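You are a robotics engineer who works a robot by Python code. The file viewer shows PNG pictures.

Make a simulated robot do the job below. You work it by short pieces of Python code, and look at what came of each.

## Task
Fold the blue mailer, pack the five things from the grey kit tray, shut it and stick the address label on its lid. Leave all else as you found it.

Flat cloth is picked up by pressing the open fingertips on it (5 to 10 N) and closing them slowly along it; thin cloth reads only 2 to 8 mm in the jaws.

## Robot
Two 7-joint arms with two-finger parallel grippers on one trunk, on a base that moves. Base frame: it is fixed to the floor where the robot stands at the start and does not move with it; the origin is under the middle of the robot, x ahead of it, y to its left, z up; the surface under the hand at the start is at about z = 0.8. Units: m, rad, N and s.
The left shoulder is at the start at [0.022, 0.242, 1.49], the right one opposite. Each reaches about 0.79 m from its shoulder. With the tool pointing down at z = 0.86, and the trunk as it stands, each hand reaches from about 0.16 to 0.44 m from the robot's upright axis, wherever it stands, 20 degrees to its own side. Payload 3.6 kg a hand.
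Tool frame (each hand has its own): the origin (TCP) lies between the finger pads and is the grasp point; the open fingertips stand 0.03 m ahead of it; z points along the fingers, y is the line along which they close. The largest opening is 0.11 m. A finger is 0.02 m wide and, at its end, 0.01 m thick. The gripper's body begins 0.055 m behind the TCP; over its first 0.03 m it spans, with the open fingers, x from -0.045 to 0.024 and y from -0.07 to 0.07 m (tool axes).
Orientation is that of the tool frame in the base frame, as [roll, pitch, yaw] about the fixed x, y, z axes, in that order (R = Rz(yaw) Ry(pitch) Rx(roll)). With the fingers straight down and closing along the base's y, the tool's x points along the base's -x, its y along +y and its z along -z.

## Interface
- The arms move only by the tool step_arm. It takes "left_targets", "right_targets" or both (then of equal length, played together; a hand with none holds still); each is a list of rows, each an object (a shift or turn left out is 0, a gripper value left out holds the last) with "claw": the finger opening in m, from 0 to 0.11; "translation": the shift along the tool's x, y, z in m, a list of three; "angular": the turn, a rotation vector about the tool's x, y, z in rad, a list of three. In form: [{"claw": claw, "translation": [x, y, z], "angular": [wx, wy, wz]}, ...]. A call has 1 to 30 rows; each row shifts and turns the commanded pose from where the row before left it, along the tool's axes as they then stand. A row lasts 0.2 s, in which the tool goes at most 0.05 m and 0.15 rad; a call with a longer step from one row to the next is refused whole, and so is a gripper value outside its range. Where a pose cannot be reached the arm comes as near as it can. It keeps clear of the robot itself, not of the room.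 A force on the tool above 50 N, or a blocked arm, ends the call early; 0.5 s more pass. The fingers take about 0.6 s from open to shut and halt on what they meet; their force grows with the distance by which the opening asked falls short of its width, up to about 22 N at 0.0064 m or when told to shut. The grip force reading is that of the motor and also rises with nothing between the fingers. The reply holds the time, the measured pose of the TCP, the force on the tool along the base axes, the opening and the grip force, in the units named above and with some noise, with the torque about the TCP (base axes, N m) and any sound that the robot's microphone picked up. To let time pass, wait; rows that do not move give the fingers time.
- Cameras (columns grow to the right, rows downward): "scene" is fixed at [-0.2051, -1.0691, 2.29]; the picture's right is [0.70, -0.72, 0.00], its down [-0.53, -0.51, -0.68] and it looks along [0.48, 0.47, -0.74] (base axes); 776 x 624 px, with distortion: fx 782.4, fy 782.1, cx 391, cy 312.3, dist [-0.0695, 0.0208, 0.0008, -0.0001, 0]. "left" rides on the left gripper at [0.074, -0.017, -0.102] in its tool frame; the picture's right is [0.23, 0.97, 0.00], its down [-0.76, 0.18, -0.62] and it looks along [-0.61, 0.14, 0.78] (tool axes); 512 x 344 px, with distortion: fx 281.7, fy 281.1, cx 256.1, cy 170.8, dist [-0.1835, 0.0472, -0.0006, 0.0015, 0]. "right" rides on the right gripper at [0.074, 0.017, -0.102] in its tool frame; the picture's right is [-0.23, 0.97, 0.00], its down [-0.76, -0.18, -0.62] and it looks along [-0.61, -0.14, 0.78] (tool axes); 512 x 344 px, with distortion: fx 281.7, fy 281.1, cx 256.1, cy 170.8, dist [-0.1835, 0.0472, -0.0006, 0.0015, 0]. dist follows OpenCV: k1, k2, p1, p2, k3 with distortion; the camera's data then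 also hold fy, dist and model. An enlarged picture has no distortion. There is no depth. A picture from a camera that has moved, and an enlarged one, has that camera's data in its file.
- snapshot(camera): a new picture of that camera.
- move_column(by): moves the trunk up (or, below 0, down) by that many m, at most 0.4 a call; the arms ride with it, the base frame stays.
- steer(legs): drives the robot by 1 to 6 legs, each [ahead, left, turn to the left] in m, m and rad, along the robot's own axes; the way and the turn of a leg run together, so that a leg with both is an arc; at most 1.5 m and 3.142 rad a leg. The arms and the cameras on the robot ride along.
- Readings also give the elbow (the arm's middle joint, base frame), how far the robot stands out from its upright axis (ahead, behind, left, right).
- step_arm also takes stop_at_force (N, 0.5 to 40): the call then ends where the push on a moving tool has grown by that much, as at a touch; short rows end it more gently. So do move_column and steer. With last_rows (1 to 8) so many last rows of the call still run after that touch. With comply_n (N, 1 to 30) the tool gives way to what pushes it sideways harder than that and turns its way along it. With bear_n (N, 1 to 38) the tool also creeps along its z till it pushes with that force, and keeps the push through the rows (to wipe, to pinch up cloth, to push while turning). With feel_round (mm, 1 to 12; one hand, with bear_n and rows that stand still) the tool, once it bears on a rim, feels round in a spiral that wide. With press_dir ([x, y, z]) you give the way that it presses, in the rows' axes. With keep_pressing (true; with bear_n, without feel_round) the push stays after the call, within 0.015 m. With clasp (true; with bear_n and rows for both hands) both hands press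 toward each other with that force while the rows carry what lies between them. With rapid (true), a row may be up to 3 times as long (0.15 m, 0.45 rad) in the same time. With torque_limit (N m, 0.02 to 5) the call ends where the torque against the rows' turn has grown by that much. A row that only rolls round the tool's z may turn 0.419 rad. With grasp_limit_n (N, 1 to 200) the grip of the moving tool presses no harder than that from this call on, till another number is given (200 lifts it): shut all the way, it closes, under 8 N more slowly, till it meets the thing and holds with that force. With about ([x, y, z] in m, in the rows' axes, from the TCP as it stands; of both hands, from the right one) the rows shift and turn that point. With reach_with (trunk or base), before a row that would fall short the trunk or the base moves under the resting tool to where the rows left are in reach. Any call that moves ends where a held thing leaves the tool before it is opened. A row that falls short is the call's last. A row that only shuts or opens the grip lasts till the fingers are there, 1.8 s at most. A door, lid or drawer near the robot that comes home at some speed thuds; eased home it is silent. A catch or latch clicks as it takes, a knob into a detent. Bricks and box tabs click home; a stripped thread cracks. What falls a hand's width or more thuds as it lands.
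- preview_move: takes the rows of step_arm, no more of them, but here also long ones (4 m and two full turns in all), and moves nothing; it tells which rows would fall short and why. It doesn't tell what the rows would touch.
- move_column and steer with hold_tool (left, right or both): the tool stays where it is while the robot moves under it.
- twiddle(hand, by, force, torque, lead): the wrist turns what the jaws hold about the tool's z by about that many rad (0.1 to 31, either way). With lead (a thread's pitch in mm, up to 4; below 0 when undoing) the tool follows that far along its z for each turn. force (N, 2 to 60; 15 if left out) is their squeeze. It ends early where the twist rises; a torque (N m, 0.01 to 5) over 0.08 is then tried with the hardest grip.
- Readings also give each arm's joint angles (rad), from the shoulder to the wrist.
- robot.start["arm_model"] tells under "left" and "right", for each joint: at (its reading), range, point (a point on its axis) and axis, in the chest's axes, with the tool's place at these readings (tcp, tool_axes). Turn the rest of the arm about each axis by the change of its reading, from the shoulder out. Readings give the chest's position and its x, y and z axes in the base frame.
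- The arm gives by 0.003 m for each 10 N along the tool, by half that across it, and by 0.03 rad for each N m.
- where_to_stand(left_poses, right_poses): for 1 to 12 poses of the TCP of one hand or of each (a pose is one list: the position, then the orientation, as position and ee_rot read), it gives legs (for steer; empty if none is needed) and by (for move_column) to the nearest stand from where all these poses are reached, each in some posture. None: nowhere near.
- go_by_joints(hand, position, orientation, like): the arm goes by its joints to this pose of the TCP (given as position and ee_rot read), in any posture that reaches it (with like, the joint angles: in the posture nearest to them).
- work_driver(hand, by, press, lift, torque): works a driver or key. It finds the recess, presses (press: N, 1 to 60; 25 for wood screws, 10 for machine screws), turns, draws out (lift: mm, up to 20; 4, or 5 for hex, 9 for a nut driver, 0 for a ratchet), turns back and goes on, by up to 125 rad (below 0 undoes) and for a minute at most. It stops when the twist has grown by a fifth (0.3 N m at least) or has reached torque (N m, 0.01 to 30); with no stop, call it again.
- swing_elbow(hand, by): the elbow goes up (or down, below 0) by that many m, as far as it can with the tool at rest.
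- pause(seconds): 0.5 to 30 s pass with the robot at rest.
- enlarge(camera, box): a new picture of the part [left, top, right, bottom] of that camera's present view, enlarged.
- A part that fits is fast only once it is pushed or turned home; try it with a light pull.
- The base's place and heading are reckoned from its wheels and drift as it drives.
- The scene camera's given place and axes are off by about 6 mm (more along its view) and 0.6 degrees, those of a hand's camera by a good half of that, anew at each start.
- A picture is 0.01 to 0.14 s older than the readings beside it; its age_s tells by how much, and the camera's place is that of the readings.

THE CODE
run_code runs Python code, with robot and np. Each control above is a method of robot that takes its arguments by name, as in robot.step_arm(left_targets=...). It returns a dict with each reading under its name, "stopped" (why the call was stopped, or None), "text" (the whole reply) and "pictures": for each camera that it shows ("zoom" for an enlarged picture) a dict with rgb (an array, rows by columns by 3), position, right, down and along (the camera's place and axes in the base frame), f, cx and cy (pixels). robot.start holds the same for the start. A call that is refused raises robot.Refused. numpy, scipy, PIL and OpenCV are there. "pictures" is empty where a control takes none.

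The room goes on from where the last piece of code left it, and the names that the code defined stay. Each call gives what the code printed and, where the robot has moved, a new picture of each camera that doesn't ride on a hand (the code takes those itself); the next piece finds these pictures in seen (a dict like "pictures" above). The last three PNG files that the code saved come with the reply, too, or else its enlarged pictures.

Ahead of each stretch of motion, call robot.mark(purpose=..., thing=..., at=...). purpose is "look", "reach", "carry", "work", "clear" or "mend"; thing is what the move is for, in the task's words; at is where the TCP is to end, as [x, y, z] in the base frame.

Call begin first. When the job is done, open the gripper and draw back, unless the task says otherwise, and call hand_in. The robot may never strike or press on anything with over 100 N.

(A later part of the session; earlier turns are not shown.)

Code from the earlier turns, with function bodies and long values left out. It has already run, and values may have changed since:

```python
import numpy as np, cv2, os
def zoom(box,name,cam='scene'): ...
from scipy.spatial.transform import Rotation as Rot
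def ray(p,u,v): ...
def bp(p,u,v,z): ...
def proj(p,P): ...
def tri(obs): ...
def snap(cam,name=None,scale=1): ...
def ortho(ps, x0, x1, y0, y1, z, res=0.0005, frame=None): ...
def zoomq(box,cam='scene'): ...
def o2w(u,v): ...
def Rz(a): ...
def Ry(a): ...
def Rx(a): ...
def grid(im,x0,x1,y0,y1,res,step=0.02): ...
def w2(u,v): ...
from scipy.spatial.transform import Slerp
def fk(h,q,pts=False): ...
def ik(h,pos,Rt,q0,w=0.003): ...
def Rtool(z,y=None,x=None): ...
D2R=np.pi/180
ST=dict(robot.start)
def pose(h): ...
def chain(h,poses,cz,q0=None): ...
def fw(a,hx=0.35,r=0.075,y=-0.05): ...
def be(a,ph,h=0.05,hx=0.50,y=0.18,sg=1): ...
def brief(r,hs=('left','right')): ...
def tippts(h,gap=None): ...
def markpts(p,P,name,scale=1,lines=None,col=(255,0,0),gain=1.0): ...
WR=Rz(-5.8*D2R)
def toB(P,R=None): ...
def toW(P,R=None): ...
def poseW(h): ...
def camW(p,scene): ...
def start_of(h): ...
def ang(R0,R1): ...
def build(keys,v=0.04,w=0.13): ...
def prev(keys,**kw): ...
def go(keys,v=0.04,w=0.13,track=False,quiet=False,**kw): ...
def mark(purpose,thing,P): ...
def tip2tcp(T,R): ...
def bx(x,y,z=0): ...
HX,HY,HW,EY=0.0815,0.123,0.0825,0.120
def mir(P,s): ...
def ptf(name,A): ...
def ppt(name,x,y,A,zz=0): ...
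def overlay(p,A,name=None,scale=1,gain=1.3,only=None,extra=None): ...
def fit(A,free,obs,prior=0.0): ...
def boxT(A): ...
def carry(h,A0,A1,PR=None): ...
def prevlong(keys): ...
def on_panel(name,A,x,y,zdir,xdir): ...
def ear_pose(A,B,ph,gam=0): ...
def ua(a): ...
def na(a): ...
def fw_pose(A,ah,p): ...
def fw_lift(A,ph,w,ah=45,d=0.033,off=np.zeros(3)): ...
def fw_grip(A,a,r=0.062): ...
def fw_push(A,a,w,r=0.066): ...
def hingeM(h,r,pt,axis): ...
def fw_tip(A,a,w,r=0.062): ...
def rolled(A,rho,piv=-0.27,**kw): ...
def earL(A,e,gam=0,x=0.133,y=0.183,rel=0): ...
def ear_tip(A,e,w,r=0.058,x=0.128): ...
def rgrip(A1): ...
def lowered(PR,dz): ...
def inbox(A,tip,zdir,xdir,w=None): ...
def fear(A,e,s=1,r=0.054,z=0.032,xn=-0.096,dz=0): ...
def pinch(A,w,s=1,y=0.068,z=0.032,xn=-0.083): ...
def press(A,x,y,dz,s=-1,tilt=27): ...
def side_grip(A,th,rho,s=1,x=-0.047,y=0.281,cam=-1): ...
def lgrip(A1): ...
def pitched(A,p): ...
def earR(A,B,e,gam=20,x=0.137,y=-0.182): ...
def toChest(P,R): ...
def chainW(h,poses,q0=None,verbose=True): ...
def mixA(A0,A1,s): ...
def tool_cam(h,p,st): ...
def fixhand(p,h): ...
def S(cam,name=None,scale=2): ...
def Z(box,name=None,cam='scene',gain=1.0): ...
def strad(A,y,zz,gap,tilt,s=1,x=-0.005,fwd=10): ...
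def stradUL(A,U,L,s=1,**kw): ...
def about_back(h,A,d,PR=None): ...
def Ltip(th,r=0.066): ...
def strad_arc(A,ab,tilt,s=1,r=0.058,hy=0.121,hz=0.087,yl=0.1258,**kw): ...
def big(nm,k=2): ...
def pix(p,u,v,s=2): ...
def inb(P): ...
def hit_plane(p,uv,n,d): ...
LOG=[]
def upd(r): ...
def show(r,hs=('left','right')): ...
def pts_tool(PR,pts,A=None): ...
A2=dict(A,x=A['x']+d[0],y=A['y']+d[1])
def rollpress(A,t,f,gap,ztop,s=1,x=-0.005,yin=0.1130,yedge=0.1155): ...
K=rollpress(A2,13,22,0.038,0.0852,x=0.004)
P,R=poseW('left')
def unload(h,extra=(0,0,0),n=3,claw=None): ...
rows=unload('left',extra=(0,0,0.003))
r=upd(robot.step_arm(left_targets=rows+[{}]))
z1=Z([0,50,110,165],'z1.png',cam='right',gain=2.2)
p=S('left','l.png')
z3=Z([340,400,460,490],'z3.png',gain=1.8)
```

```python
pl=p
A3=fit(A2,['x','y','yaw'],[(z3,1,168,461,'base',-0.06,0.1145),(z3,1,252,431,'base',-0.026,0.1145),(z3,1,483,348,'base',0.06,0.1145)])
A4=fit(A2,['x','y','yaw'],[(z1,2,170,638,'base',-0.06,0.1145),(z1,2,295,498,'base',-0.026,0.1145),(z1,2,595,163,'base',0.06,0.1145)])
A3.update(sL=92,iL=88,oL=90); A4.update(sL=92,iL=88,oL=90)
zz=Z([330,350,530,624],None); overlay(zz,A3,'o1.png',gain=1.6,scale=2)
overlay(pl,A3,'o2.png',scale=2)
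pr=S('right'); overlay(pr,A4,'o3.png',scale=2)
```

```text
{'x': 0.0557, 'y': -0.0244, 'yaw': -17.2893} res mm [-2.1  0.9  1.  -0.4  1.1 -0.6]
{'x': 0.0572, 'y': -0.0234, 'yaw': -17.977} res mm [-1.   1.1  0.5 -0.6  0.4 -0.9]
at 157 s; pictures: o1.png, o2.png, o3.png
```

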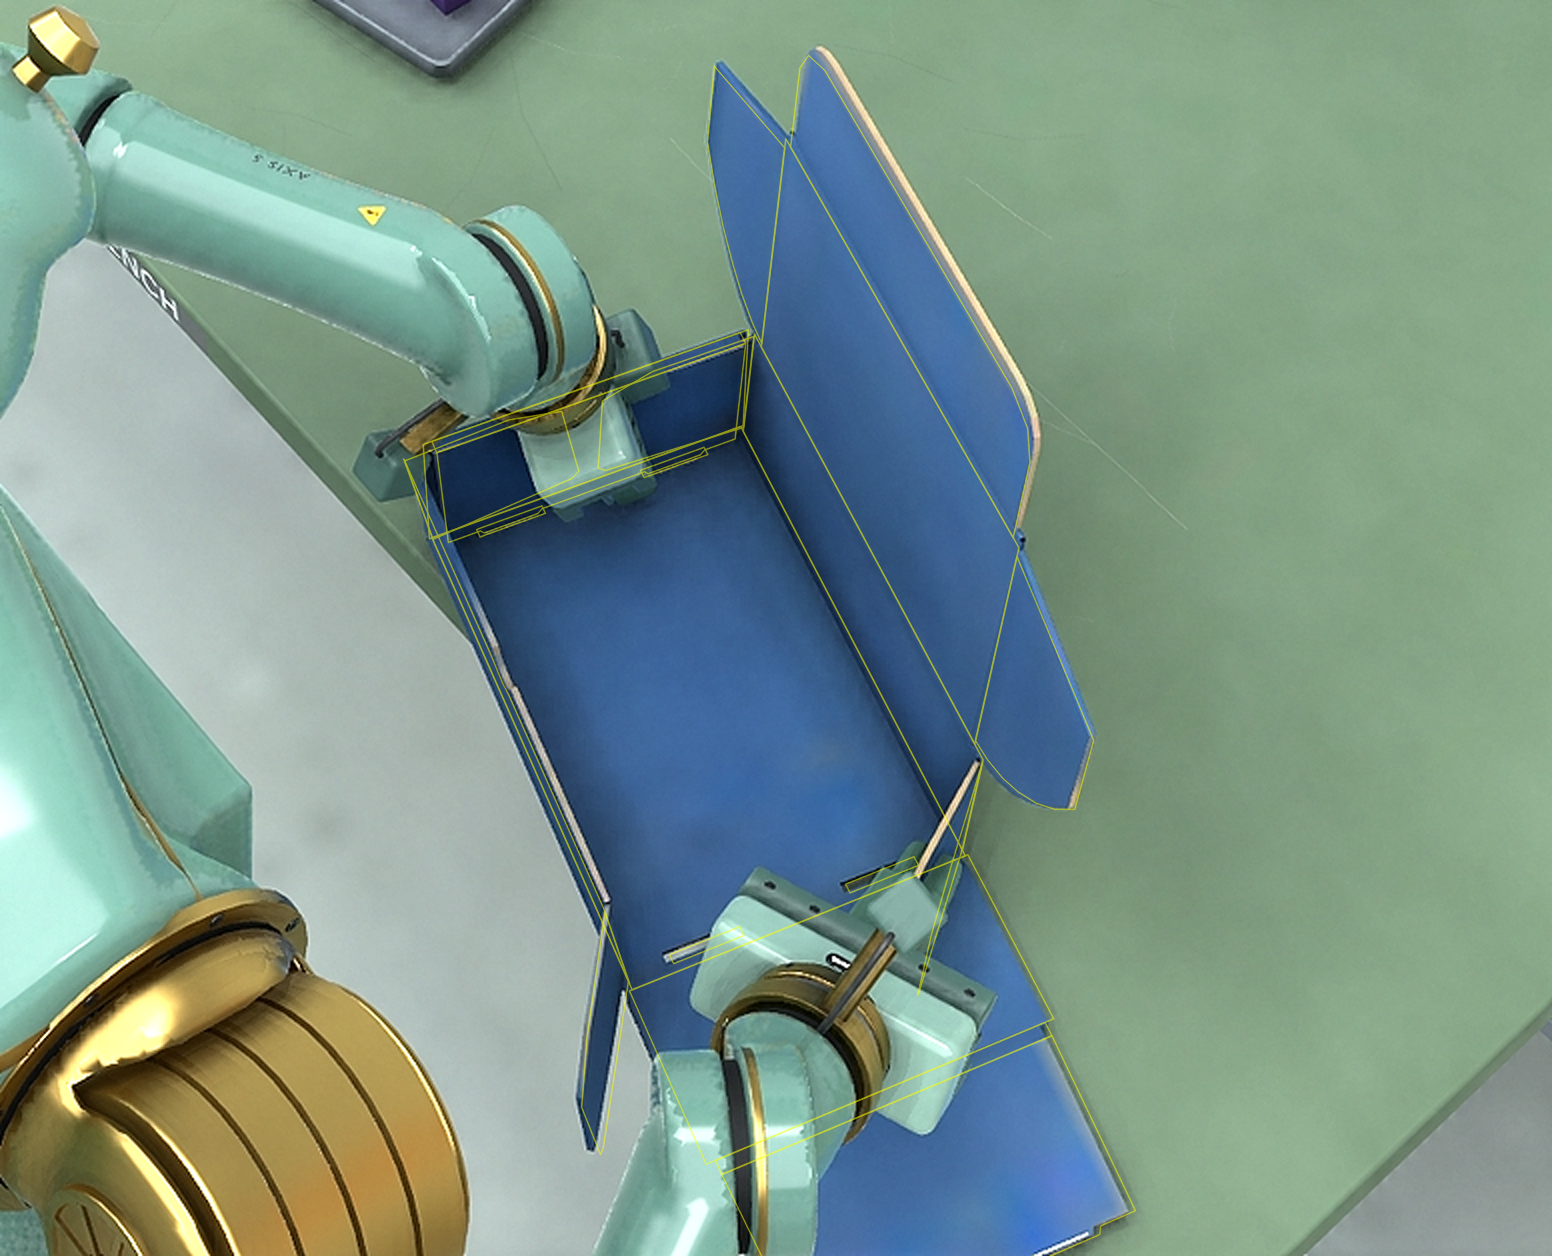

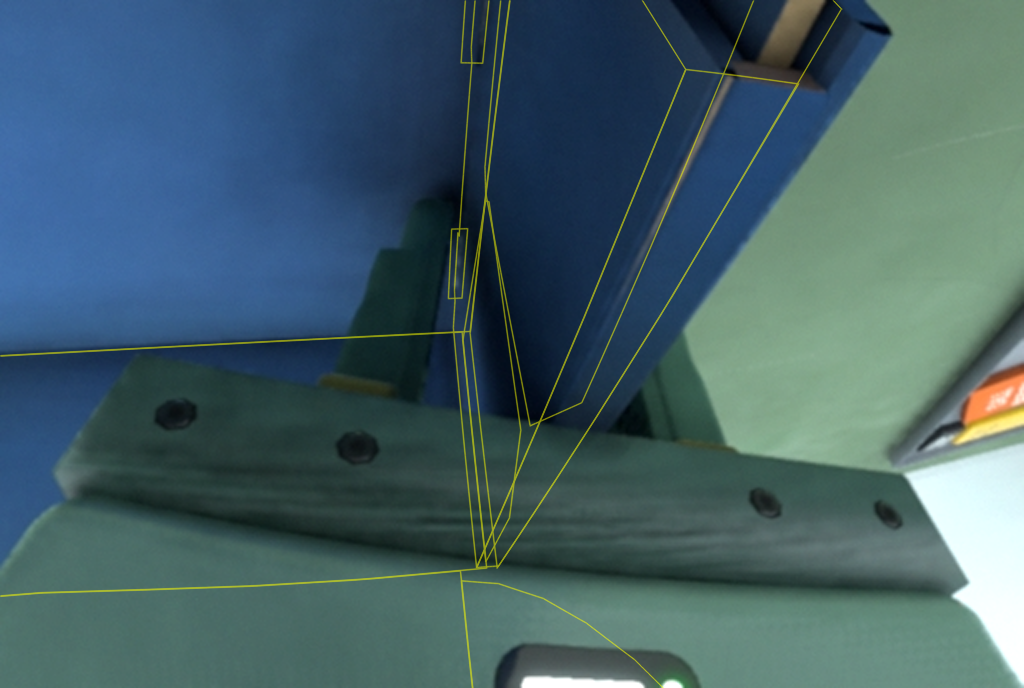

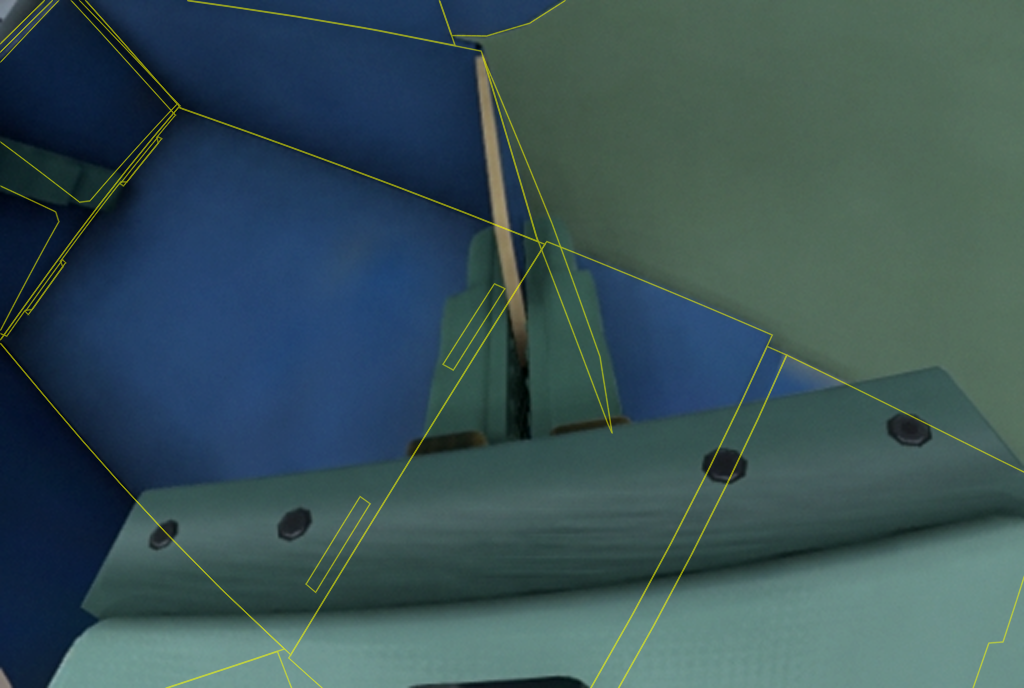

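```python
A=dict(A3,x=0.0567,y=-0.0238,yaw=-17.9,eBR=50,F=84,sL=90,iL=90)
Rb,tb=boxT(A)
def handuz(A,ua,za,t,g,s=-1,x=-0.02,fwd=10):
    """upper/inner fingertip's inner-face edge at (u,z); tilt t; gap g"""
    t*=D2R; f=fwd*D2R
    d=np.array([0,-s*np.sin(t),-np.cos(t)]); c=np.array([0,-s*np.cos(t),np.sin(t)])
    tip=np.array([x,s*ua,za])-g/2*c; d=d*np.cos(f)+np.array([np.sin(f),0,0])
    return inbox(A,tip,d,[-1,0,0],g)
def liftpose(A,th,t,g,r=0.15,**kw):
    a=th*D2R; p=np.array([0.123+r*np.cos(a),-0.001+r*np.sin(a)])+0.0013*np.array([np.sin(a),-np.cos(a)])
    c=np.array([-np.cos(t*D2R),np.sin(t*D2R)])
    if th+t<180: p=p-0.01*c
    return handuz(A,p[0],p[1],t,g,**kw)
def rollpose(A,ab,t,r=0.055,ul=0.128,hu=0.122,hz=0.085,**kw):
    a=ab*D2R; p=np.array([hu+r*np.cos(a),hz+r*np.sin(a)])+0.0013*np.array([np.sin(a),-np.cos(a)])
    g=min(0.108,(ul-p[0])/max(np.cos(t*D2R),1e-3))
    return handuz(A,p[0],p[1],t,g,**kw)
def sideplan(A,fw=15):
    return [liftpose(A,-4,90,0.0,fwd=fw),liftpose(A,30,90,0.02,fwd=fw),liftpose(A,60,88,0.05,fwd=fw),liftpose(A,88,80,0.08,fwd=fw),
     rollpose(A,135,62,fwd=fw),rollpose(A,180,42,fwd=fw),rollpose(A,225,20,fwd=fw),rollpose(A,265,0,fwd=fw)]
print(robot.start['arm_model']['right'].keys() if isinstance(robot.start['arm_model']['right'],dict) else '')
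print([ (j['range']) for j in robot.start['arm_model']['right']['joints']] if 'joints' in robot.start['arm_model']['right'] else robot.start['arm_model']['right'])
fe=[fear(A,e,-1) for e in (-32,30,90,150)]+[pinch(A,0.02,-1)]
def earpush(A,e,az,dn,g,r=0.058,z=0.04):
    a=e*D2R; dd=np.array([-np.sin(a),-np.cos(a)]); m=np.array([np.cos(a),-np.sin(a)])
    c=np.array([HX+0.0015,-EY])+r*dd+0.0013*m
    d=np.array([np.cos(az*D2R)*np.cos(dn*D2R),np.sin(az*D2R)*np.cos(dn*D2R),-np.sin(dn*D2R)])
    l=np.array([-np.sin(az*D2R),np.cos(az*D2R),0])
    return inbox(A,np.r_[c,z]+g/2*l,d,[0,0,1],g)
P,R=poseW('right'); print('right in box',Rb.T@(P-tb),Rb.T@R[:,2],Rb.T@R[:,0]); print('tip',pts_tool((P,R),[[0,0,0.03]],A))
be=[earpush(A,70,35,35,0.03),earpush(A,100,25,42,0.05),earpush(A,135,20,48,0.05),earpush(A,165,20,50,0.05)]
o=chainW('right',be+fe+sideplan(A))
```

```text
dict_keys(['at', 'range', 'point', 'axis', 'slides', 'tcp', 'tool_axes'])
{'at': [0.50335, 0.67248, -1.06256, 1.56294, 1.24459, -1.56835, 1.23849], 'range': [[-1.15192, 2.96706], [-0.40143, 2.56563], [-2.56563, 2.56563], [0.03491, 2.51327], [-2.86234, 2.86234], [-2.86234, 2.86234], [-3.00197, 3.00197]], 'point': [[0.0196, -0.1735, 0.0003], [0.0196, -0.2415, 0.0003], [0.0549, -0.2999, -0.0638], [0.1574, -0.416, -0.2205], [0.232, -0.3718, -0.2632], [0.3675, -0.2389, -0.3117], [0.368, -0.239, -0.3666]], 'axis': [[0.0, -1.0, 0.0001], [-0.8758, -0.0001, -0.4826], [0.3775, -0.623, -0.6851], [0.6188, -0.3806, 0.6872], [0.6918, 0.6784, -0.2473], [0.8229, -0.2818, -0.4933], [0.0079, -0.0012, -1.0]], 'slides': [False, False, False, False, False, False, False], 'tcp': [0.369, -0.2392, -0.5016], 'tool_axes': [[-1.0, -0.0016, -0.0079], [-0.0016, 1.0, -0.0012], [0.0079, -0.0012, -1.0]]}
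right in box [ 0.0321 -0.1567  0.0597] [ 0.6941  0.5452 -0.47  ] [0.3833 0.2728 0.8824]
tip [[ 0.0529 -0.1404  0.0456]]
right err 0.000 0.00 q [-0.28  0.23 -0.3   2.13  0.24 -0.87 -2.81] elbow [-0.41 -0.31  0.96] wrist [-0.14 -0.21  0.97]
right err 0.000 0.00 q [-0.23 -0.09 -0.33  2.09  0.01 -1.14 -2.69] elbow [-0.4  -0.21  0.95] wrist [-0.12 -0.13  0.99]
right err 0.000 0.00 q [-0.11 -0.28 -0.32  1.97 -0.07 -1.31 -2.63] elbow [-0.36 -0.15  0.96] wrist [-0.08 -0.09  1.01]
right err 0.000 0.00 q [ 0.   -0.32 -0.28  1.87 -0.04 -1.36 -2.63] elbow [-0.32 -0.14  0.96] wrist [-0.04 -0.09  1.01]
right err 0.000 0.00 q [-0.24 -0.37 -0.22  2.26  0.57 -2.54 -0.32] elbow [-0.39 -0.13  0.97] wrist [-0.11 -0.14  1.05]
right err 0.000 0.00 q [-0.1  -0.37 -0.09  2.19  0.66 -2.62 -0.34] elbow [-0.35 -0.13  0.96] wrist [-0.08 -0.16  1.05]
right err 0.000 0.00 q [-0.   -0.37 -0.16  2.06  0.67 -2.62 -0.22] elbow [-0.32 -0.13  0.96] wrist [-0.05 -0.13  1.05]
right err 0.000 0.00 q [ 0.04 -0.37 -0.3   1.95  0.67 -2.61 -0.05] elbow [-0.31 -0.12  0.96] wrist [-0.04 -0.08  1.05]
right err 0.000 0.00 q [ 0.06 -0.37 -0.33  1.91  0.67 -2.6  -0.02] elbow [-0.3  -0.12  0.97] wrist [-0.03 -0.07  1.05]
right err 0.000 0.00 q [ 0.07  0.01  0.89  1.09  2.33 -2.37  0.37] elbow [-0.31 -0.27  0.94] wrist [-0.17 -0.46  0.78]
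right err 0.000 0.00 q [-0.05 -0.08  0.81  1.53  2.4  -2.28  0.62] elbow [-0.35 -0.24  0.94] wrist [-0.16 -0.44  0.85]
right err 0.000 0.00 q [-0.06 -0.23  0.75  1.8   2.25 -2.22  0.72] elbow [-0.35 -0.19  0.95] wrist [-0.14 -0.39  0.9 ]
right err 0.000 0.00 q [-0.07 -0.37  0.63  1.97  1.93 -2.1   0.69] elbow [-0.35 -0.15  0.96] wrist [-0.12 -0.33  0.94]
right err 0.000 0.00 q [-0.13 -0.37  0.38  2.12  1.46 -1.92  0.69] elbow [-0.36 -0.14  0.96] wrist [-0.11 -0.28  0.99]
right err 0.000 0.00 q [-0.13 -0.37  0.17  2.18  1.   -1.9   0.77] elbow [-0.36 -0.14  0.96] wrist [-0.09 -0.23  1.02]
right err 0.000 0.00 q [-0.09 -0.37 -0.05  2.15  0.54 -1.97  0.89] elbow [-0.35 -0.13  0.96] wrist [-0.07 -0.17  1.04]
right err 0.000 0.00 q [-0.04 -0.37 -0.2   2.04  0.22 -2.1   1.  ] elbow [-0.33 -0.13  0.96] wrist [-0.05 -0.12  1.04]
at 157 s; pictures: none, as the robot has not moved
```

```python
def wallgrip(A,g,s=1,x=0.008,z=0.014,f=15,y=0.1205):
    return inbox(A,[x,s*y,z],[np.sin(f*D2R),0,-np.cos(f*D2R)],[-1,0,0],g)
P,R=poseW('left')
K=wallgrip(A,0.026,z=0.019)
mark('reach','left wall of the mailer',K[0])
r=go([{'left':(P+[0,0,0.009],R),'n':1},{'left':K,'n':3},{'left':K,'n':1}])
print('target',K[0],'palm',pts_tool(poseW('left'),[[0.024,0.0,-0.055],[0,0,0.03]],A))
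z1=Z([0,50,110,165],'z1.png',cam='right',gain=2.2); big('z1.png')
p=S('left','l.png')
z3=Z([340,400,460,490],'z3.png',gain=1.8)
```

```text
t 157.7 stopped: None
  left p [0.0928 0.0917 0.8485] z [ 0.26 -0.08 -0.96] F [-0.7  0.8 -0.1] T [0.01 0.   0.05] gap 0.0257 g 0.0 q [ 0.81  0.45 -1.17  1.68  1.14 -1.69  1.27]
target [0.094  0.0908 0.85  ] palm [[-0.0394  0.1206  0.0928]
 [ 0.0071  0.1213  0.0177]]
at 158 s; pictures: scene, z1.png, l.png, z3.png
```

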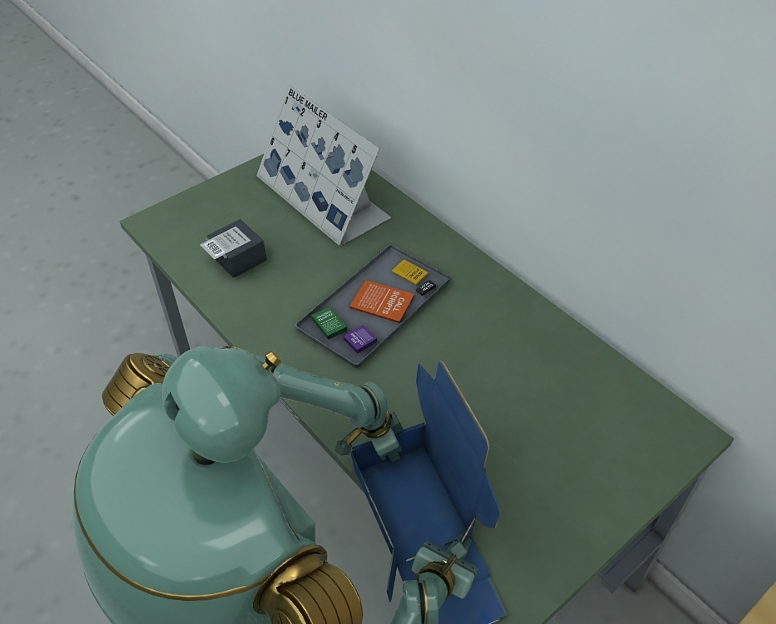

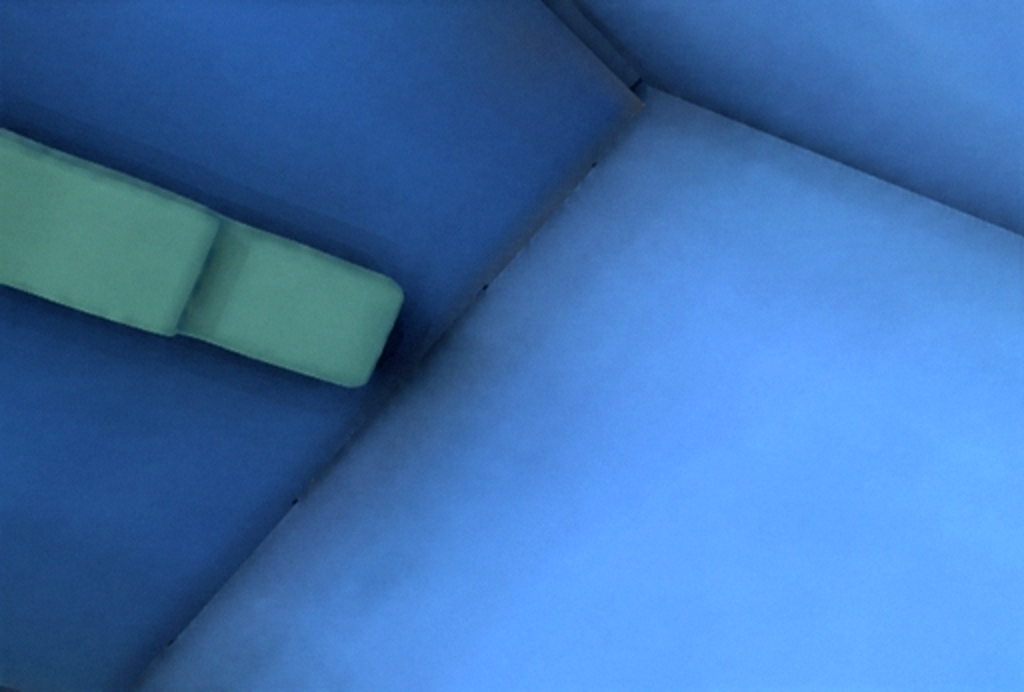

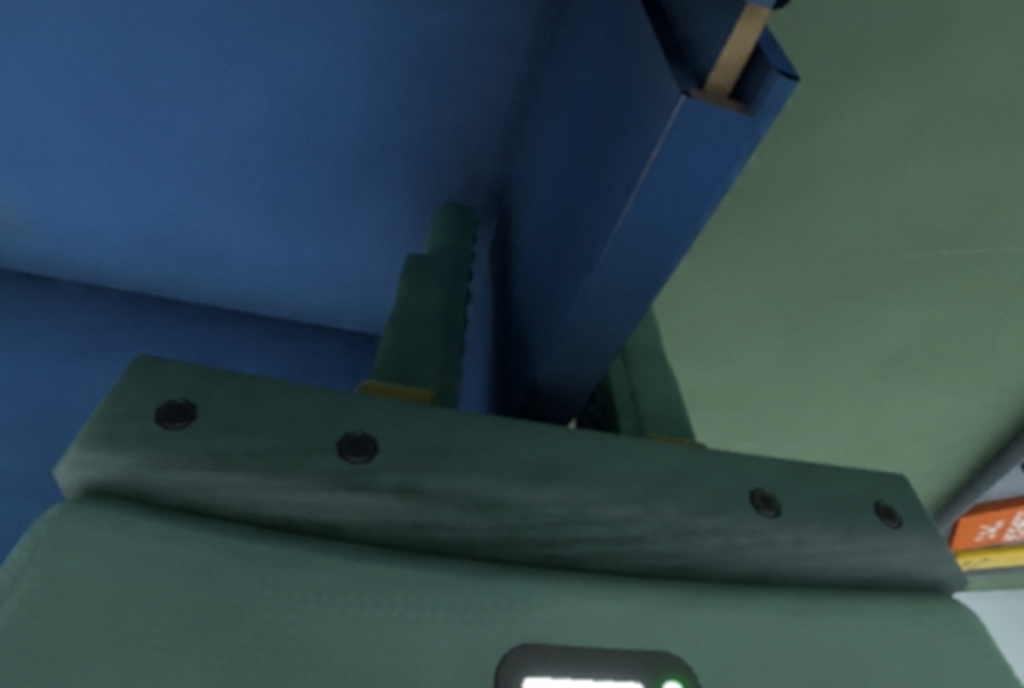

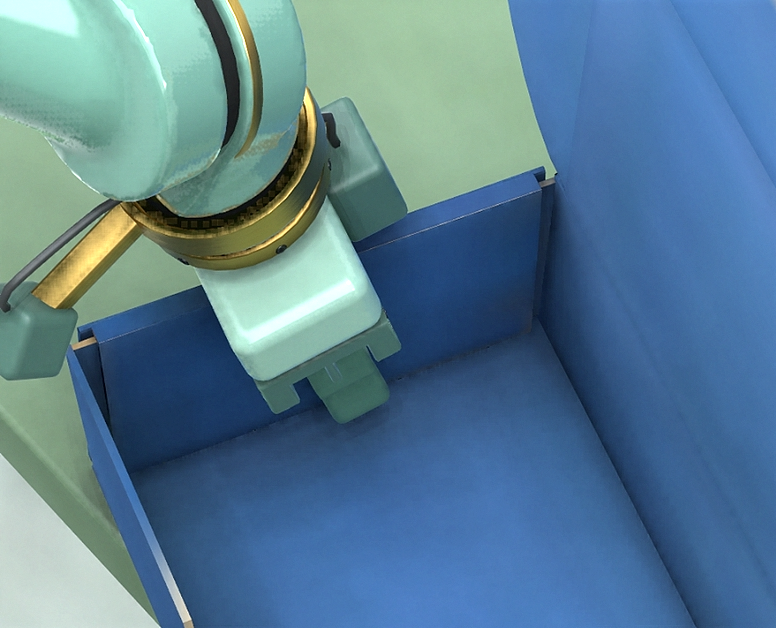

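```python
def earpush(A,e,az,dn,g,r=0.055,z=0.045,x0=0.0855):
    a=e*D2R; dd=np.array([-np.sin(a),-np.cos(a)]); m=np.array([np.cos(a),-np.sin(a)])
    c=np.array([x0,-EY])+r*dd+0.0013*m
    d=np.array([np.cos(az*D2R)*np.cos(dn*D2R),np.sin(az*D2R)*np.cos(dn*D2R),-np.sin(dn*D2R)])
    l=np.array([-np.sin(az*D2R),np.cos(az*D2R),0]); up=np.cross(d,l)*np.sign(np.cross(d,l)[2])
    return inbox(A,np.r_[c,z]-0.0085*up+g/2*l,d,[0,0,1],g)
be=[earpush(A,68,33,33,0.022,r=0.041,z=0.05),earpush(A,90,26,39,0.04,r=0.048),earpush(A,115,22,44,0.046,r=0.053),earpush(A,140,20,48,0.046),earpush(A,160,20,50,0.046)]
keys=[{'right':k,'n':2} for k in be]
prev(keys)
P,R=poseW('left')
mark('reach','left wall of the mailer',P-[0,0,0.003])
r=go([{'left':(P,R,0.0),'n':2},{'left':(P-[0,0,0.003],R),'n':1}])
mark('work','back right ear of the mailer',be[-1][0])
r=go(keys); show(r,['left'])
pr=S('right','r.png')
zz=Z([330,350,530,624],None); overlay(zz,dict(A,eBR=160,B=86),'o1.png',gain=1.6,scale=1.5)
```

```text
rows 10 | every row is in reach
t 159.0 stopped: None
  left p [0.0933 0.0921 0.8465] z [ 0.26 -0.08 -0.96] F [ 1.8 -0.7  9. ] T [-0.02  0.42 -0.19] gap 0.0093 g 21.3 q [ 0.81  0.44 -1.16  1.67  1.15 -1.68  1.26]
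t 161.4 stopped: None
  right p [ 0.0707 -0.0868  0.8639] z [ 0.65  0.02 -0.76] F [-0.  -0.6 -1.3] T [ 0.01  0.02 -0.05] gap 0.0459 g 0.0 q [ 0.06 -0.06 -0.47  1.9   0.08 -1.48 -2.31]
t 161.4 stopped: None
  left p [0.0926 0.0935 0.8462] z [ 0.26 -0.08 -0.96] F [0.7 1.2 7.4] T [ 0.11  0.53 -0.1 ] gap 0.0093 g 22.2 q [ 0.81  0.45 -1.16  1.67  1.14 -1.68  1.27]
at 161 s; pictures: scene, r.png, o1.png
```

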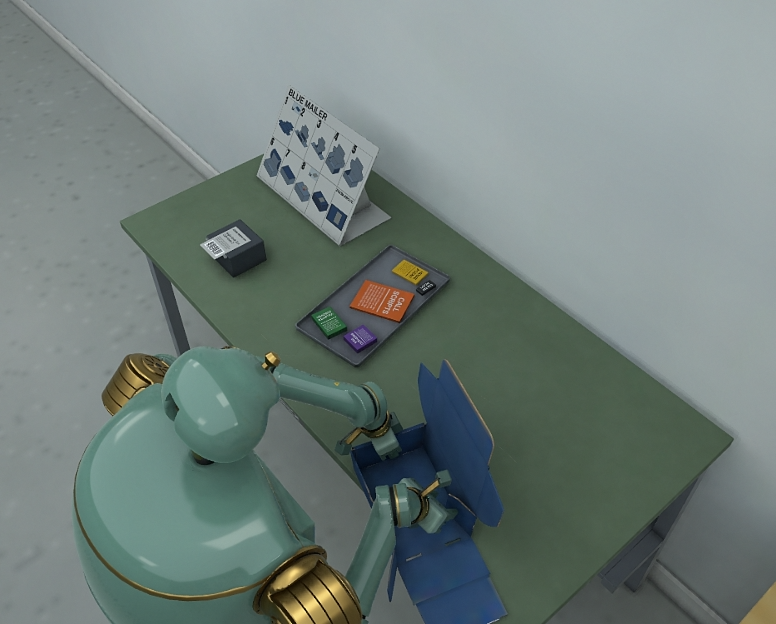

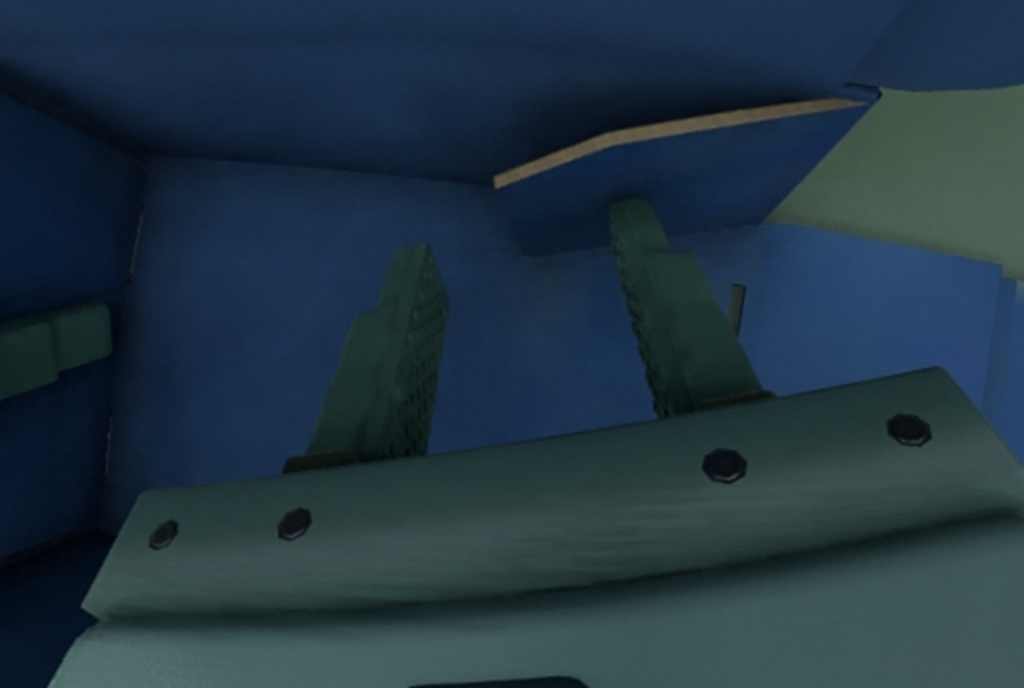

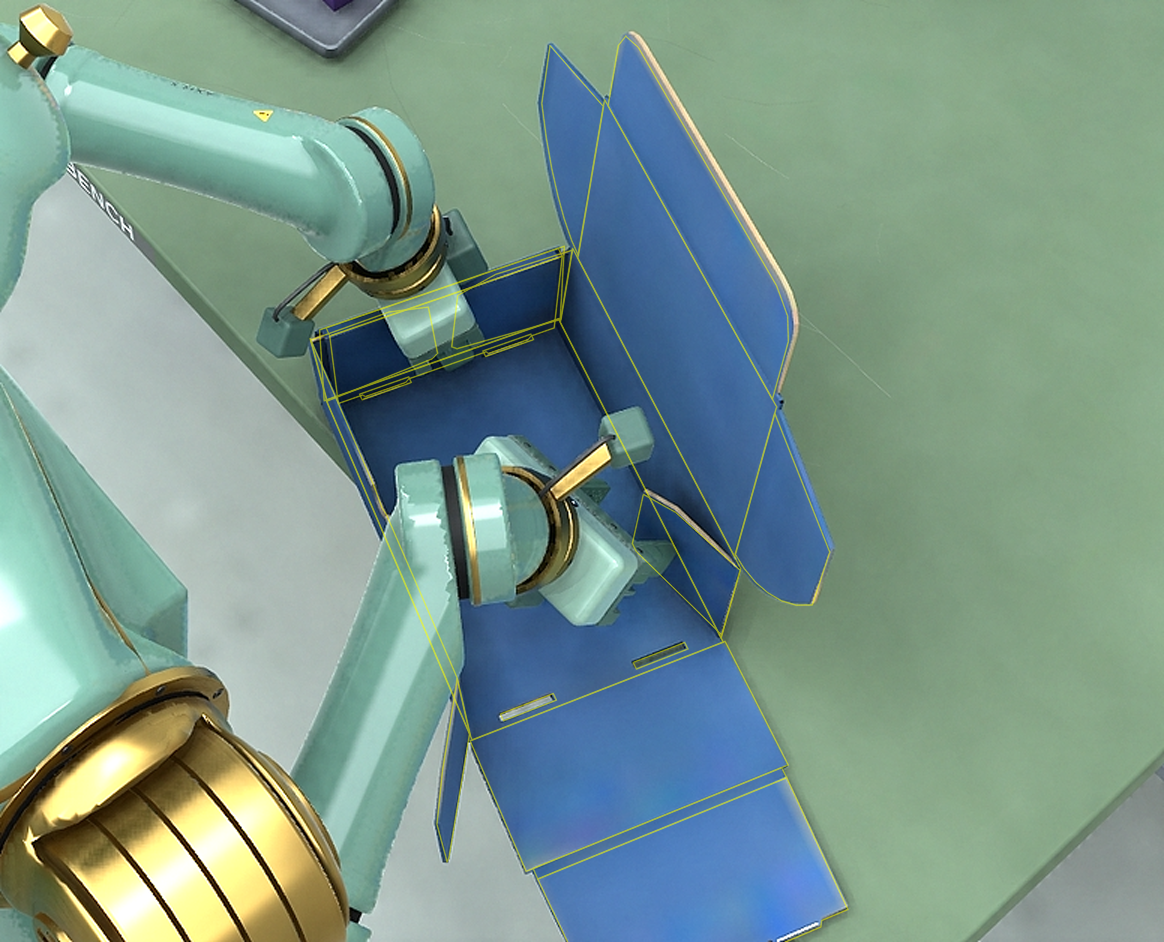

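```python
A.update(B=86)
k3R=Rot.from_matrix([earpush(A,135,20,50,0.046)[1],fear(A,-55,-1)[1]]); sl=Slerp([0,1],k3R)
def attip(A,tip,R,g):
    Rb,tb=boxT(A); return (Rb@np.array(tip,float)+tb-0.03*R[:,2],R,g)
keys=[{'right':earpush(A,168,20,50,0.046),'n':1},{'right':earpush(A,168,20,50,0.046),'n':1}]
keys2=[{'right':earpush(A,135,20,50,0.046,r=0.062,z=0.07),'n':2},
 {'right':attip(A,[0.0,-0.075,0.112],sl(0.2).as_matrix(),0.04)},
 {'right':attip(A,[-0.09,-0.12,0.118],sl(0.75).as_matrix(),0.005)},
 {'right':fear(A,-55,-1,dz=0.065)},{'right':fear(A,-55,-1),'n':2}]
sw=[{'right':fear(A,e,-1),'n':1} for e in (-40,-25,-10,5,20,35,50,65,80,95,110,125,140,152)]
prev(keys+keys2,w=0.145)
prevlong(keys2+sw[::3])
```

```text
rows 21 | every row is in reach
rows 10 | every row is in reach
at 161 s; pictures: scene
```

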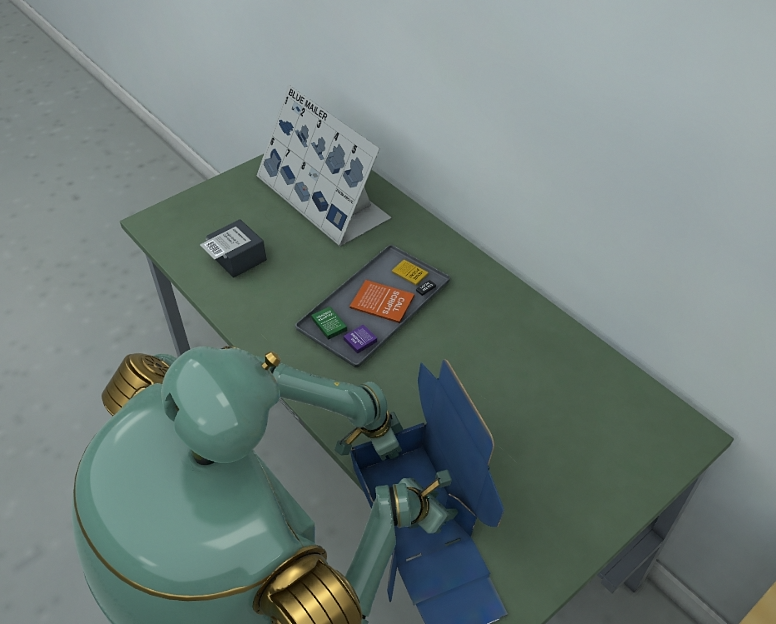

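```python
r=go(keys,track=True)
mark('reach','front right ear of the mailer',keys2[-1]['right'][0])
r=go(keys2,w=0.145,track=True)
pr=S('right'); overlay(pr,dict(A,eBR=85),'r.png',scale=2)
zz=Z([330,350,530,624],None); overlay(zz,dict(A,eBR=85),'o1.png',gain=1.6,scale=1.5)
```

```text
t 162.0 stopped: None
  right p [ 0.081  -0.088   0.8648] z [ 0.64  0.02 -0.77] F [-1.6  1.1  0.1] T [0.05 0.02 0.  ] gap 0.0459 g 0.0 q [ 0.09 -0.08 -0.45  1.88  0.1  -1.51 -2.32]
  >> right hand out of reach, approached as far as the arm can: row 9 (row 9: the arm would meet the robot's body; short by 0.011 m and 0.14 rad)
t 165.8 stopped: None
  right p [-0.0132 -0.0996  0.9419] z [ 0.41 -0.16 -0.9 ] F [ 0.2 -0.8  0.8] T [-0.03 -0.02  0.  ] gap 0.0219 g 0.0 q [ 0.14 -0.07 -0.64  2.22  0.64 -2.64 -0.88]
at 166 s; pictures: scene, r.png, o1.png
```

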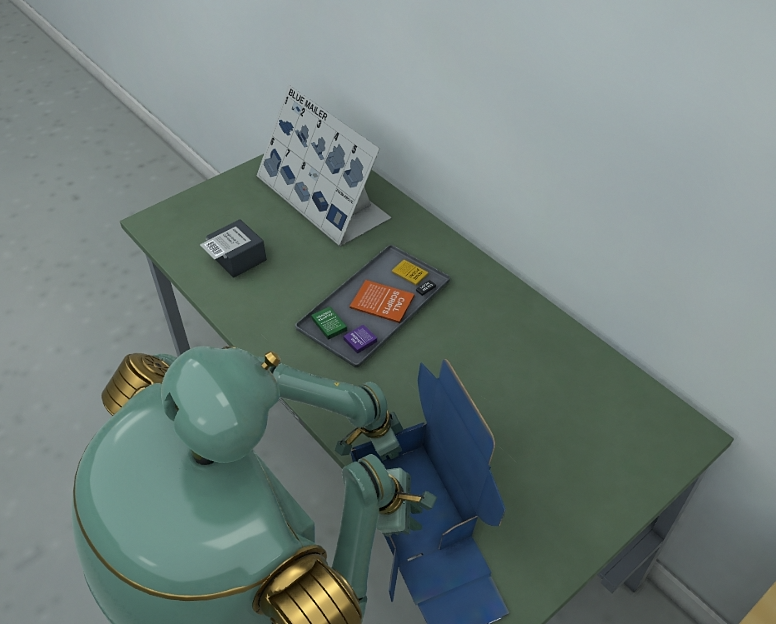

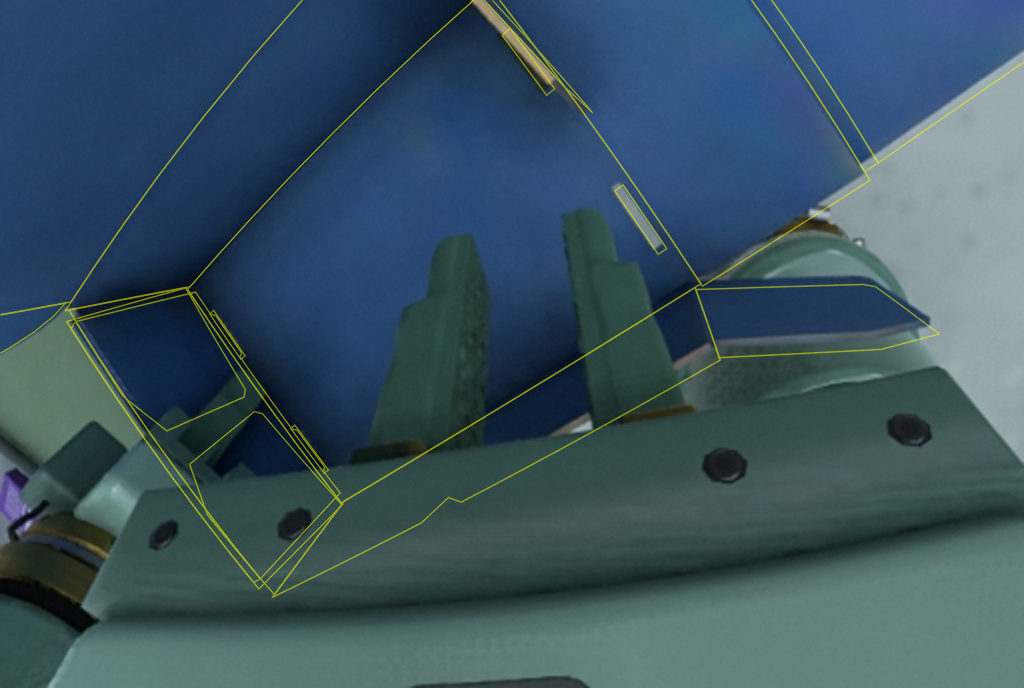

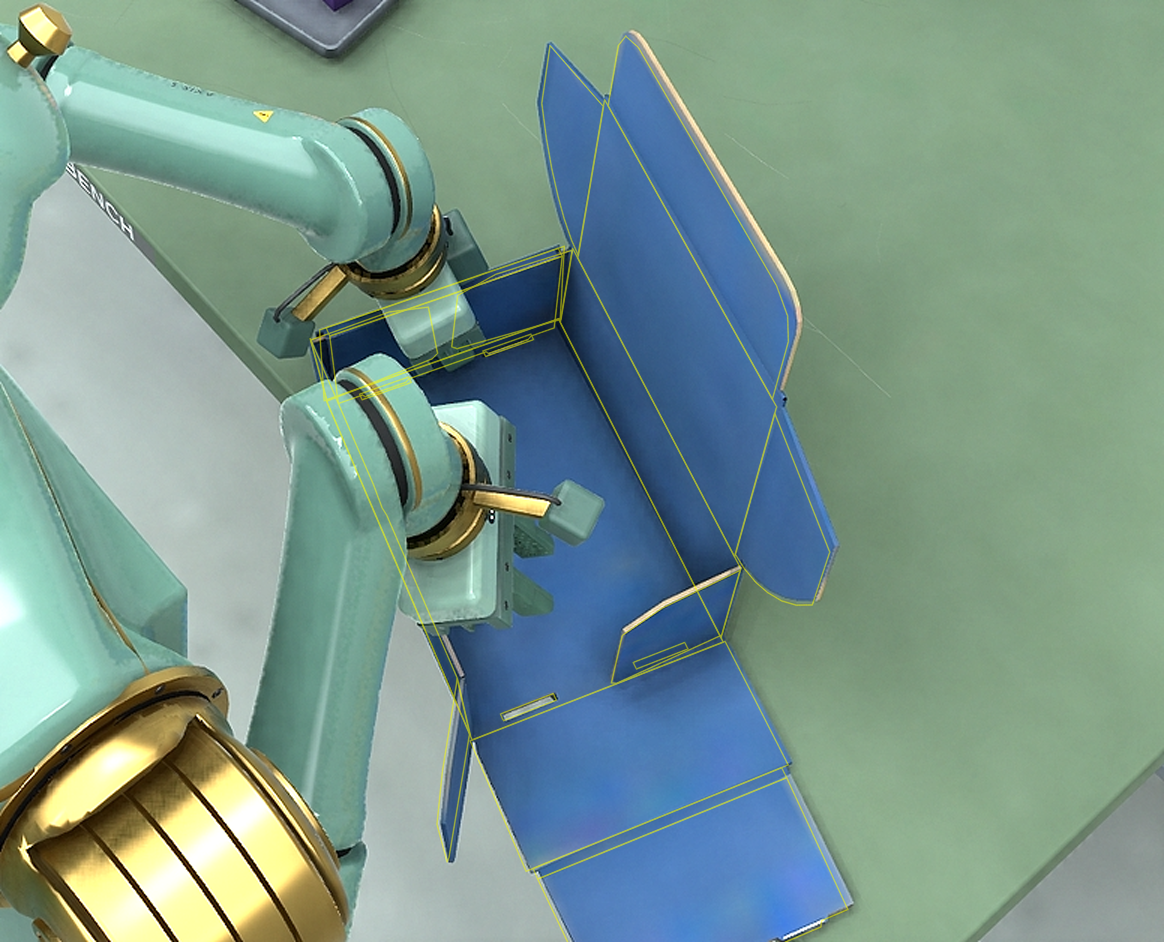

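```python
A.update(eBR=86,F=87,x=0.0572,y=-0.0225,yaw=-17.7)
Rb,tb=boxT(A)
def fear2(A,e,t,r=0.054,z=0.04,xn=-0.093,dz=0,fw=0,s=-1):
    a=e*D2R; d=np.array([np.sin(a),np.cos(a)]); m=np.array([-np.cos(a),np.sin(a)])
    c=np.array([-HX,EY])+r*d+(abs(m[0])*0.0065+abs(m[1])*0.0085*np.cos(t*D2R)+0.0013)*m
    xf=c[0]-0.0065; xn=min(xf,xn); tt=t*D2R
    return inbox(A,[(xf+xn)/2,s*c[1],z+dz],[np.sin(fw*D2R),-s*np.sin(tt),-np.cos(tt)],[0,s,-0.3],xf-xn)
def pinch2(A,w,t,y=0.068,z=0.04,xn=-0.083,s=-1): 
    tt=t*D2R; return inbox(A,[xn+w/2,s*y,z],[0,-s*np.sin(tt),-np.cos(tt)],[0,s,-0.3],w)
for t,fw in [(20,15),(35,15),(45,15),(45,0),(55,10)]:
    ks=[{'right':fear2(A,-55,t,dz=0.065,fw=fw)},{'right':fear2(A,-55,t,fw=fw)}]+[{'right':fear2(A,e,t,fw=fw*(e<30))} for e in (0,45,90,150)]
    print(t,fw); prev(ks,v=0.045,w=0.145); chainW('right',[k['right'] for k in ks[:2]+ks[-1:]])
```

```text
20 15
rows 18 | right hand would fall short: row 7, 8, 9 (row 7: joint 4 at its end (1 is at the shoulder); short by 0.01 m and 0.087 rad; another posture of the arm reaches the last pose; with reach_with the robot looks for a place from which the rows are in reach)
right err 0.037 0.03 q [-0.36 -0.23 -0.33  2.48  0.59 -2.16 -0.39] elbow [-0.43 -0.17  0.97] wrist [-0.16 -0.15  1.08]
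right err 0.000 0.00 q [-0.48 -0.03 -0.32  2.45  0.53 -1.82 -0.45] elbow [-0.47 -0.23  0.98] wrist [-0.19 -0.17  1.04]
right err 0.000 0.00 q [-0.05 -0.37 -0.11  2.11  0.84 -2.39 -0.34] elbow [-0.33 -0.13  0.96] wrist [-0.06 -0.15  1.05]
35 15
rows 19 | right hand would fall short: row 7, 8, 9, 10 (row 7: joint 4 at its end (1 is at the shoulder); short by 0.012 m and 0.122 rad; another posture of the arm reaches the last pose; with reach_with the robot looks for a place from which the rows are in reach)
right err 0.039 0.03 q [-0.47 -0.06 -0.11  2.48  0.93 -1.77 -0.64] elbow [-0.46 -0.22  0.97] wrist [-0.18 -0.22  1.05]
right err 0.000 0.00 q [-0.59 -0.02 -0.12  2.43  0.82 -1.53 -0.79] elbow [-0.5  -0.23  0.99] wrist [-0.21 -0.22  1.02]
right err 0.000 0.00 q [-0.09 -0.08 -0.13  2.13  1.16 -2.06 -0.36] elbow [-0.35 -0.22  0.94] wrist [-0.07 -0.2   1.02]
45 15
rows 20 | right hand would fall short: row 7, 8, 9, 10, 11 (row 7: joint 4 at its end (1 is at the shoulder); short by 0.012 m and 0.14 rad; another posture of the arm reaches the last pose; with reach_with the robot looks for a place from which the rows are in reach)
right err 0.024 0.03 q [-0.56 -0.07  0.04  2.48  1.16 -1.63 -0.88] elbow [-0.49 -0.22  0.99] wrist [-0.2  -0.25  1.03]
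right err 0.000 0.00 q [-0.62 -0.12  0.05  2.37  1.09 -1.47 -1.08] elbow [-0.5  -0.21  1.  ] wrist [-0.22 -0.24  0.99]
right err 0.000 0.00 q [-0.15 -0.05 -0.04  2.09  1.28 -1.89 -0.54] elbow [-0.37 -0.23  0.94] wrist [-0.08 -0.22  1.  ]
45 0
rows 19 | right hand would fall short: row 3, 4, 5, 6, 7, 8, 9, 10, 11 (row 3: the arm would meet the robot's body; short by 0.01 m and 0.14 rad; another posture of the arm reaches the last pose; with reach_with the robot looks for a place from which the rows are in reach)
right err 0.001 0.00 q [-0.3  -0.36  0.26  2.48  1.71 -2.62 -0.3 ] elbow [-0.41 -0.14  0.97] wrist [-0.16 -0.27  1.06]
right err 0.000 0.00 q [-0.36 -0.37  0.29  2.29  1.42 -2.26 -0.74] elbow [-0.43 -0.14  0.98] wrist [-0.16 -0.26  1.  ]
right err 0.000 0.00 q [-0.13 -0.37  0.17  2.09  1.23 -2.17 -0.68] elbow [-0.36 -0.14  0.96] wrist [-0.08 -0.22  1.  ]
55 10
rows 20 | right hand would fall short: row 7, 8 (row 7: joint 4 at its end (1 is at the shoulder); short by 0.005 m and 0.052 rad; another posture of the arm reaches the last pose; with reach_with the robot looks for a place from which the rows are in reach)
right err 0.000 0.00 q [-0.53 -0.23  0.24  2.48  1.52 -1.9  -0.91] elbow [-0.48 -0.18  0.99] wrist [-0.21 -0.28  1.03]
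right err 0.000 0.00 q [-0.52 -0.3   0.29  2.25  1.46 -1.8  -1.19] elbow [-0.47 -0.16  0.99] wrist [-0.21 -0.28  0.97]
right err 0.000 0.00 q [-0.17 -0.22  0.16  2.03  1.43 -1.96 -0.76] elbow [-0.37 -0.18  0.95] wrist [-0.09 -0.25  0.97]
at 166 s; pictures: scene
```

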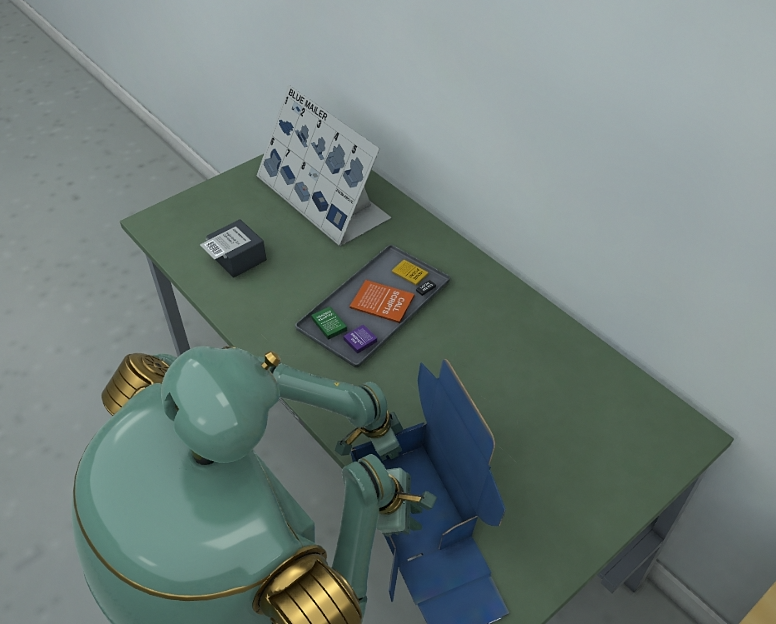

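```python
t=52
Rs=fear2(A,-55,t,fw=12)[1]; P,R=poseW('right'); sl=Slerp([0,1],Rot.from_matrix([R,Rs]))
ks=[{'right':attip(A,[-0.035,-0.165,0.095],sl(0.5).as_matrix(),0.008)},
    {'right':attip(A,[-0.085,-0.21,0.055],sl(0.95).as_matrix(),0.0)},
    {'right':attip(A,[-0.128,-0.212,0.042],Rs,0.0),'n':1},
    {'right':attip(A,[-0.146,-0.19,0.04],Rs,0.0),'n':1},
    {'right':fear2(A,-42,t,fw=12),'n':1}]
sw=[{'right':fear2(A,e,t,fw=float(np.interp(e,[-30,30],[12,0]))),'n':1} for e in (-27,-12,3,18,33,48,63,78,93,108,123,138,152)]
pn=[{'right':pinch2(A,0.024,t),'n':1},{'right':pinch2(A,0.012,t),'n':2}]
print('tip now',pts_tool((P,R),[[0,0,0.03]],A))
prev(ks+sw+pn,v=0.045,w=0.145); o=chainW('right',[k['right'] for k in ks+sw[::4]+pn])
```

```text
tip now [[-0.0303 -0.0957  0.113 ]]
rows 31 | every row is in reach
right err 0.000 0.00 q [-0.07 -0.07 -0.    2.39  1.16 -2.38 -0.86] elbow [-0.35 -0.22  0.94] wrist [-0.1  -0.24  1.09]
right err 0.000 0.00 q [-0.35 -0.18  0.47  2.27  1.61 -2.03 -1.03] elbow [-0.43 -0.2   0.96] wrist [-0.18 -0.34  1.  ]
right err 0.000 0.00 q [-0.48 -0.28  0.52  2.27  1.65 -1.99 -1.16] elbow [-0.47 -0.17  0.98] wrist [-0.22 -0.33  0.98]
right err 0.000 0.00 q [-0.53 -0.37  0.48  2.3   1.57 -1.96 -1.23] elbow [-0.47 -0.14  1.  ] wrist [-0.23 -0.31  0.97]
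right err 0.000 0.00 q [-0.5  -0.37  0.34  2.29  1.42 -1.86 -1.21] elbow [-0.46 -0.14  0.99] wrist [-0.21 -0.28  0.97]
right err 0.000 0.00 q [-0.46 -0.32  0.36  2.27  1.46 -1.89 -1.16] elbow [-0.46 -0.16  0.98] wrist [-0.2  -0.29  0.97]
right err 0.000 0.00 q [-0.25 -0.03  0.29  2.1   1.67 -2.04 -0.71] elbow [-0.4  -0.25  0.95] wrist [-0.12 -0.33  0.98]
right err 0.000 0.00 q [-0.16 -0.1   0.21  2.05  1.53 -2.02 -0.69] elbow [-0.37 -0.22  0.95] wrist [-0.09 -0.29  0.98]
right err 0.000 0.00 q [-0.16 -0.21  0.12  2.05  1.37 -1.97 -0.71] elbow [-0.37 -0.18  0.95] wrist [-0.09 -0.24  0.98]
right err 0.000 0.00 q [-0.15 -0.23  0.11  2.04  1.35 -1.96 -0.71] elbow [-0.37 -0.18  0.95] wrist [-0.08 -0.23  0.98]
right err 0.000 0.00 q [-0.17 -0.23  0.1   2.05  1.34 -1.96 -0.72] elbow [-0.37 -0.18  0.95] wrist [-0.09 -0.23  0.98]
at 166 s; pictures: scene
```

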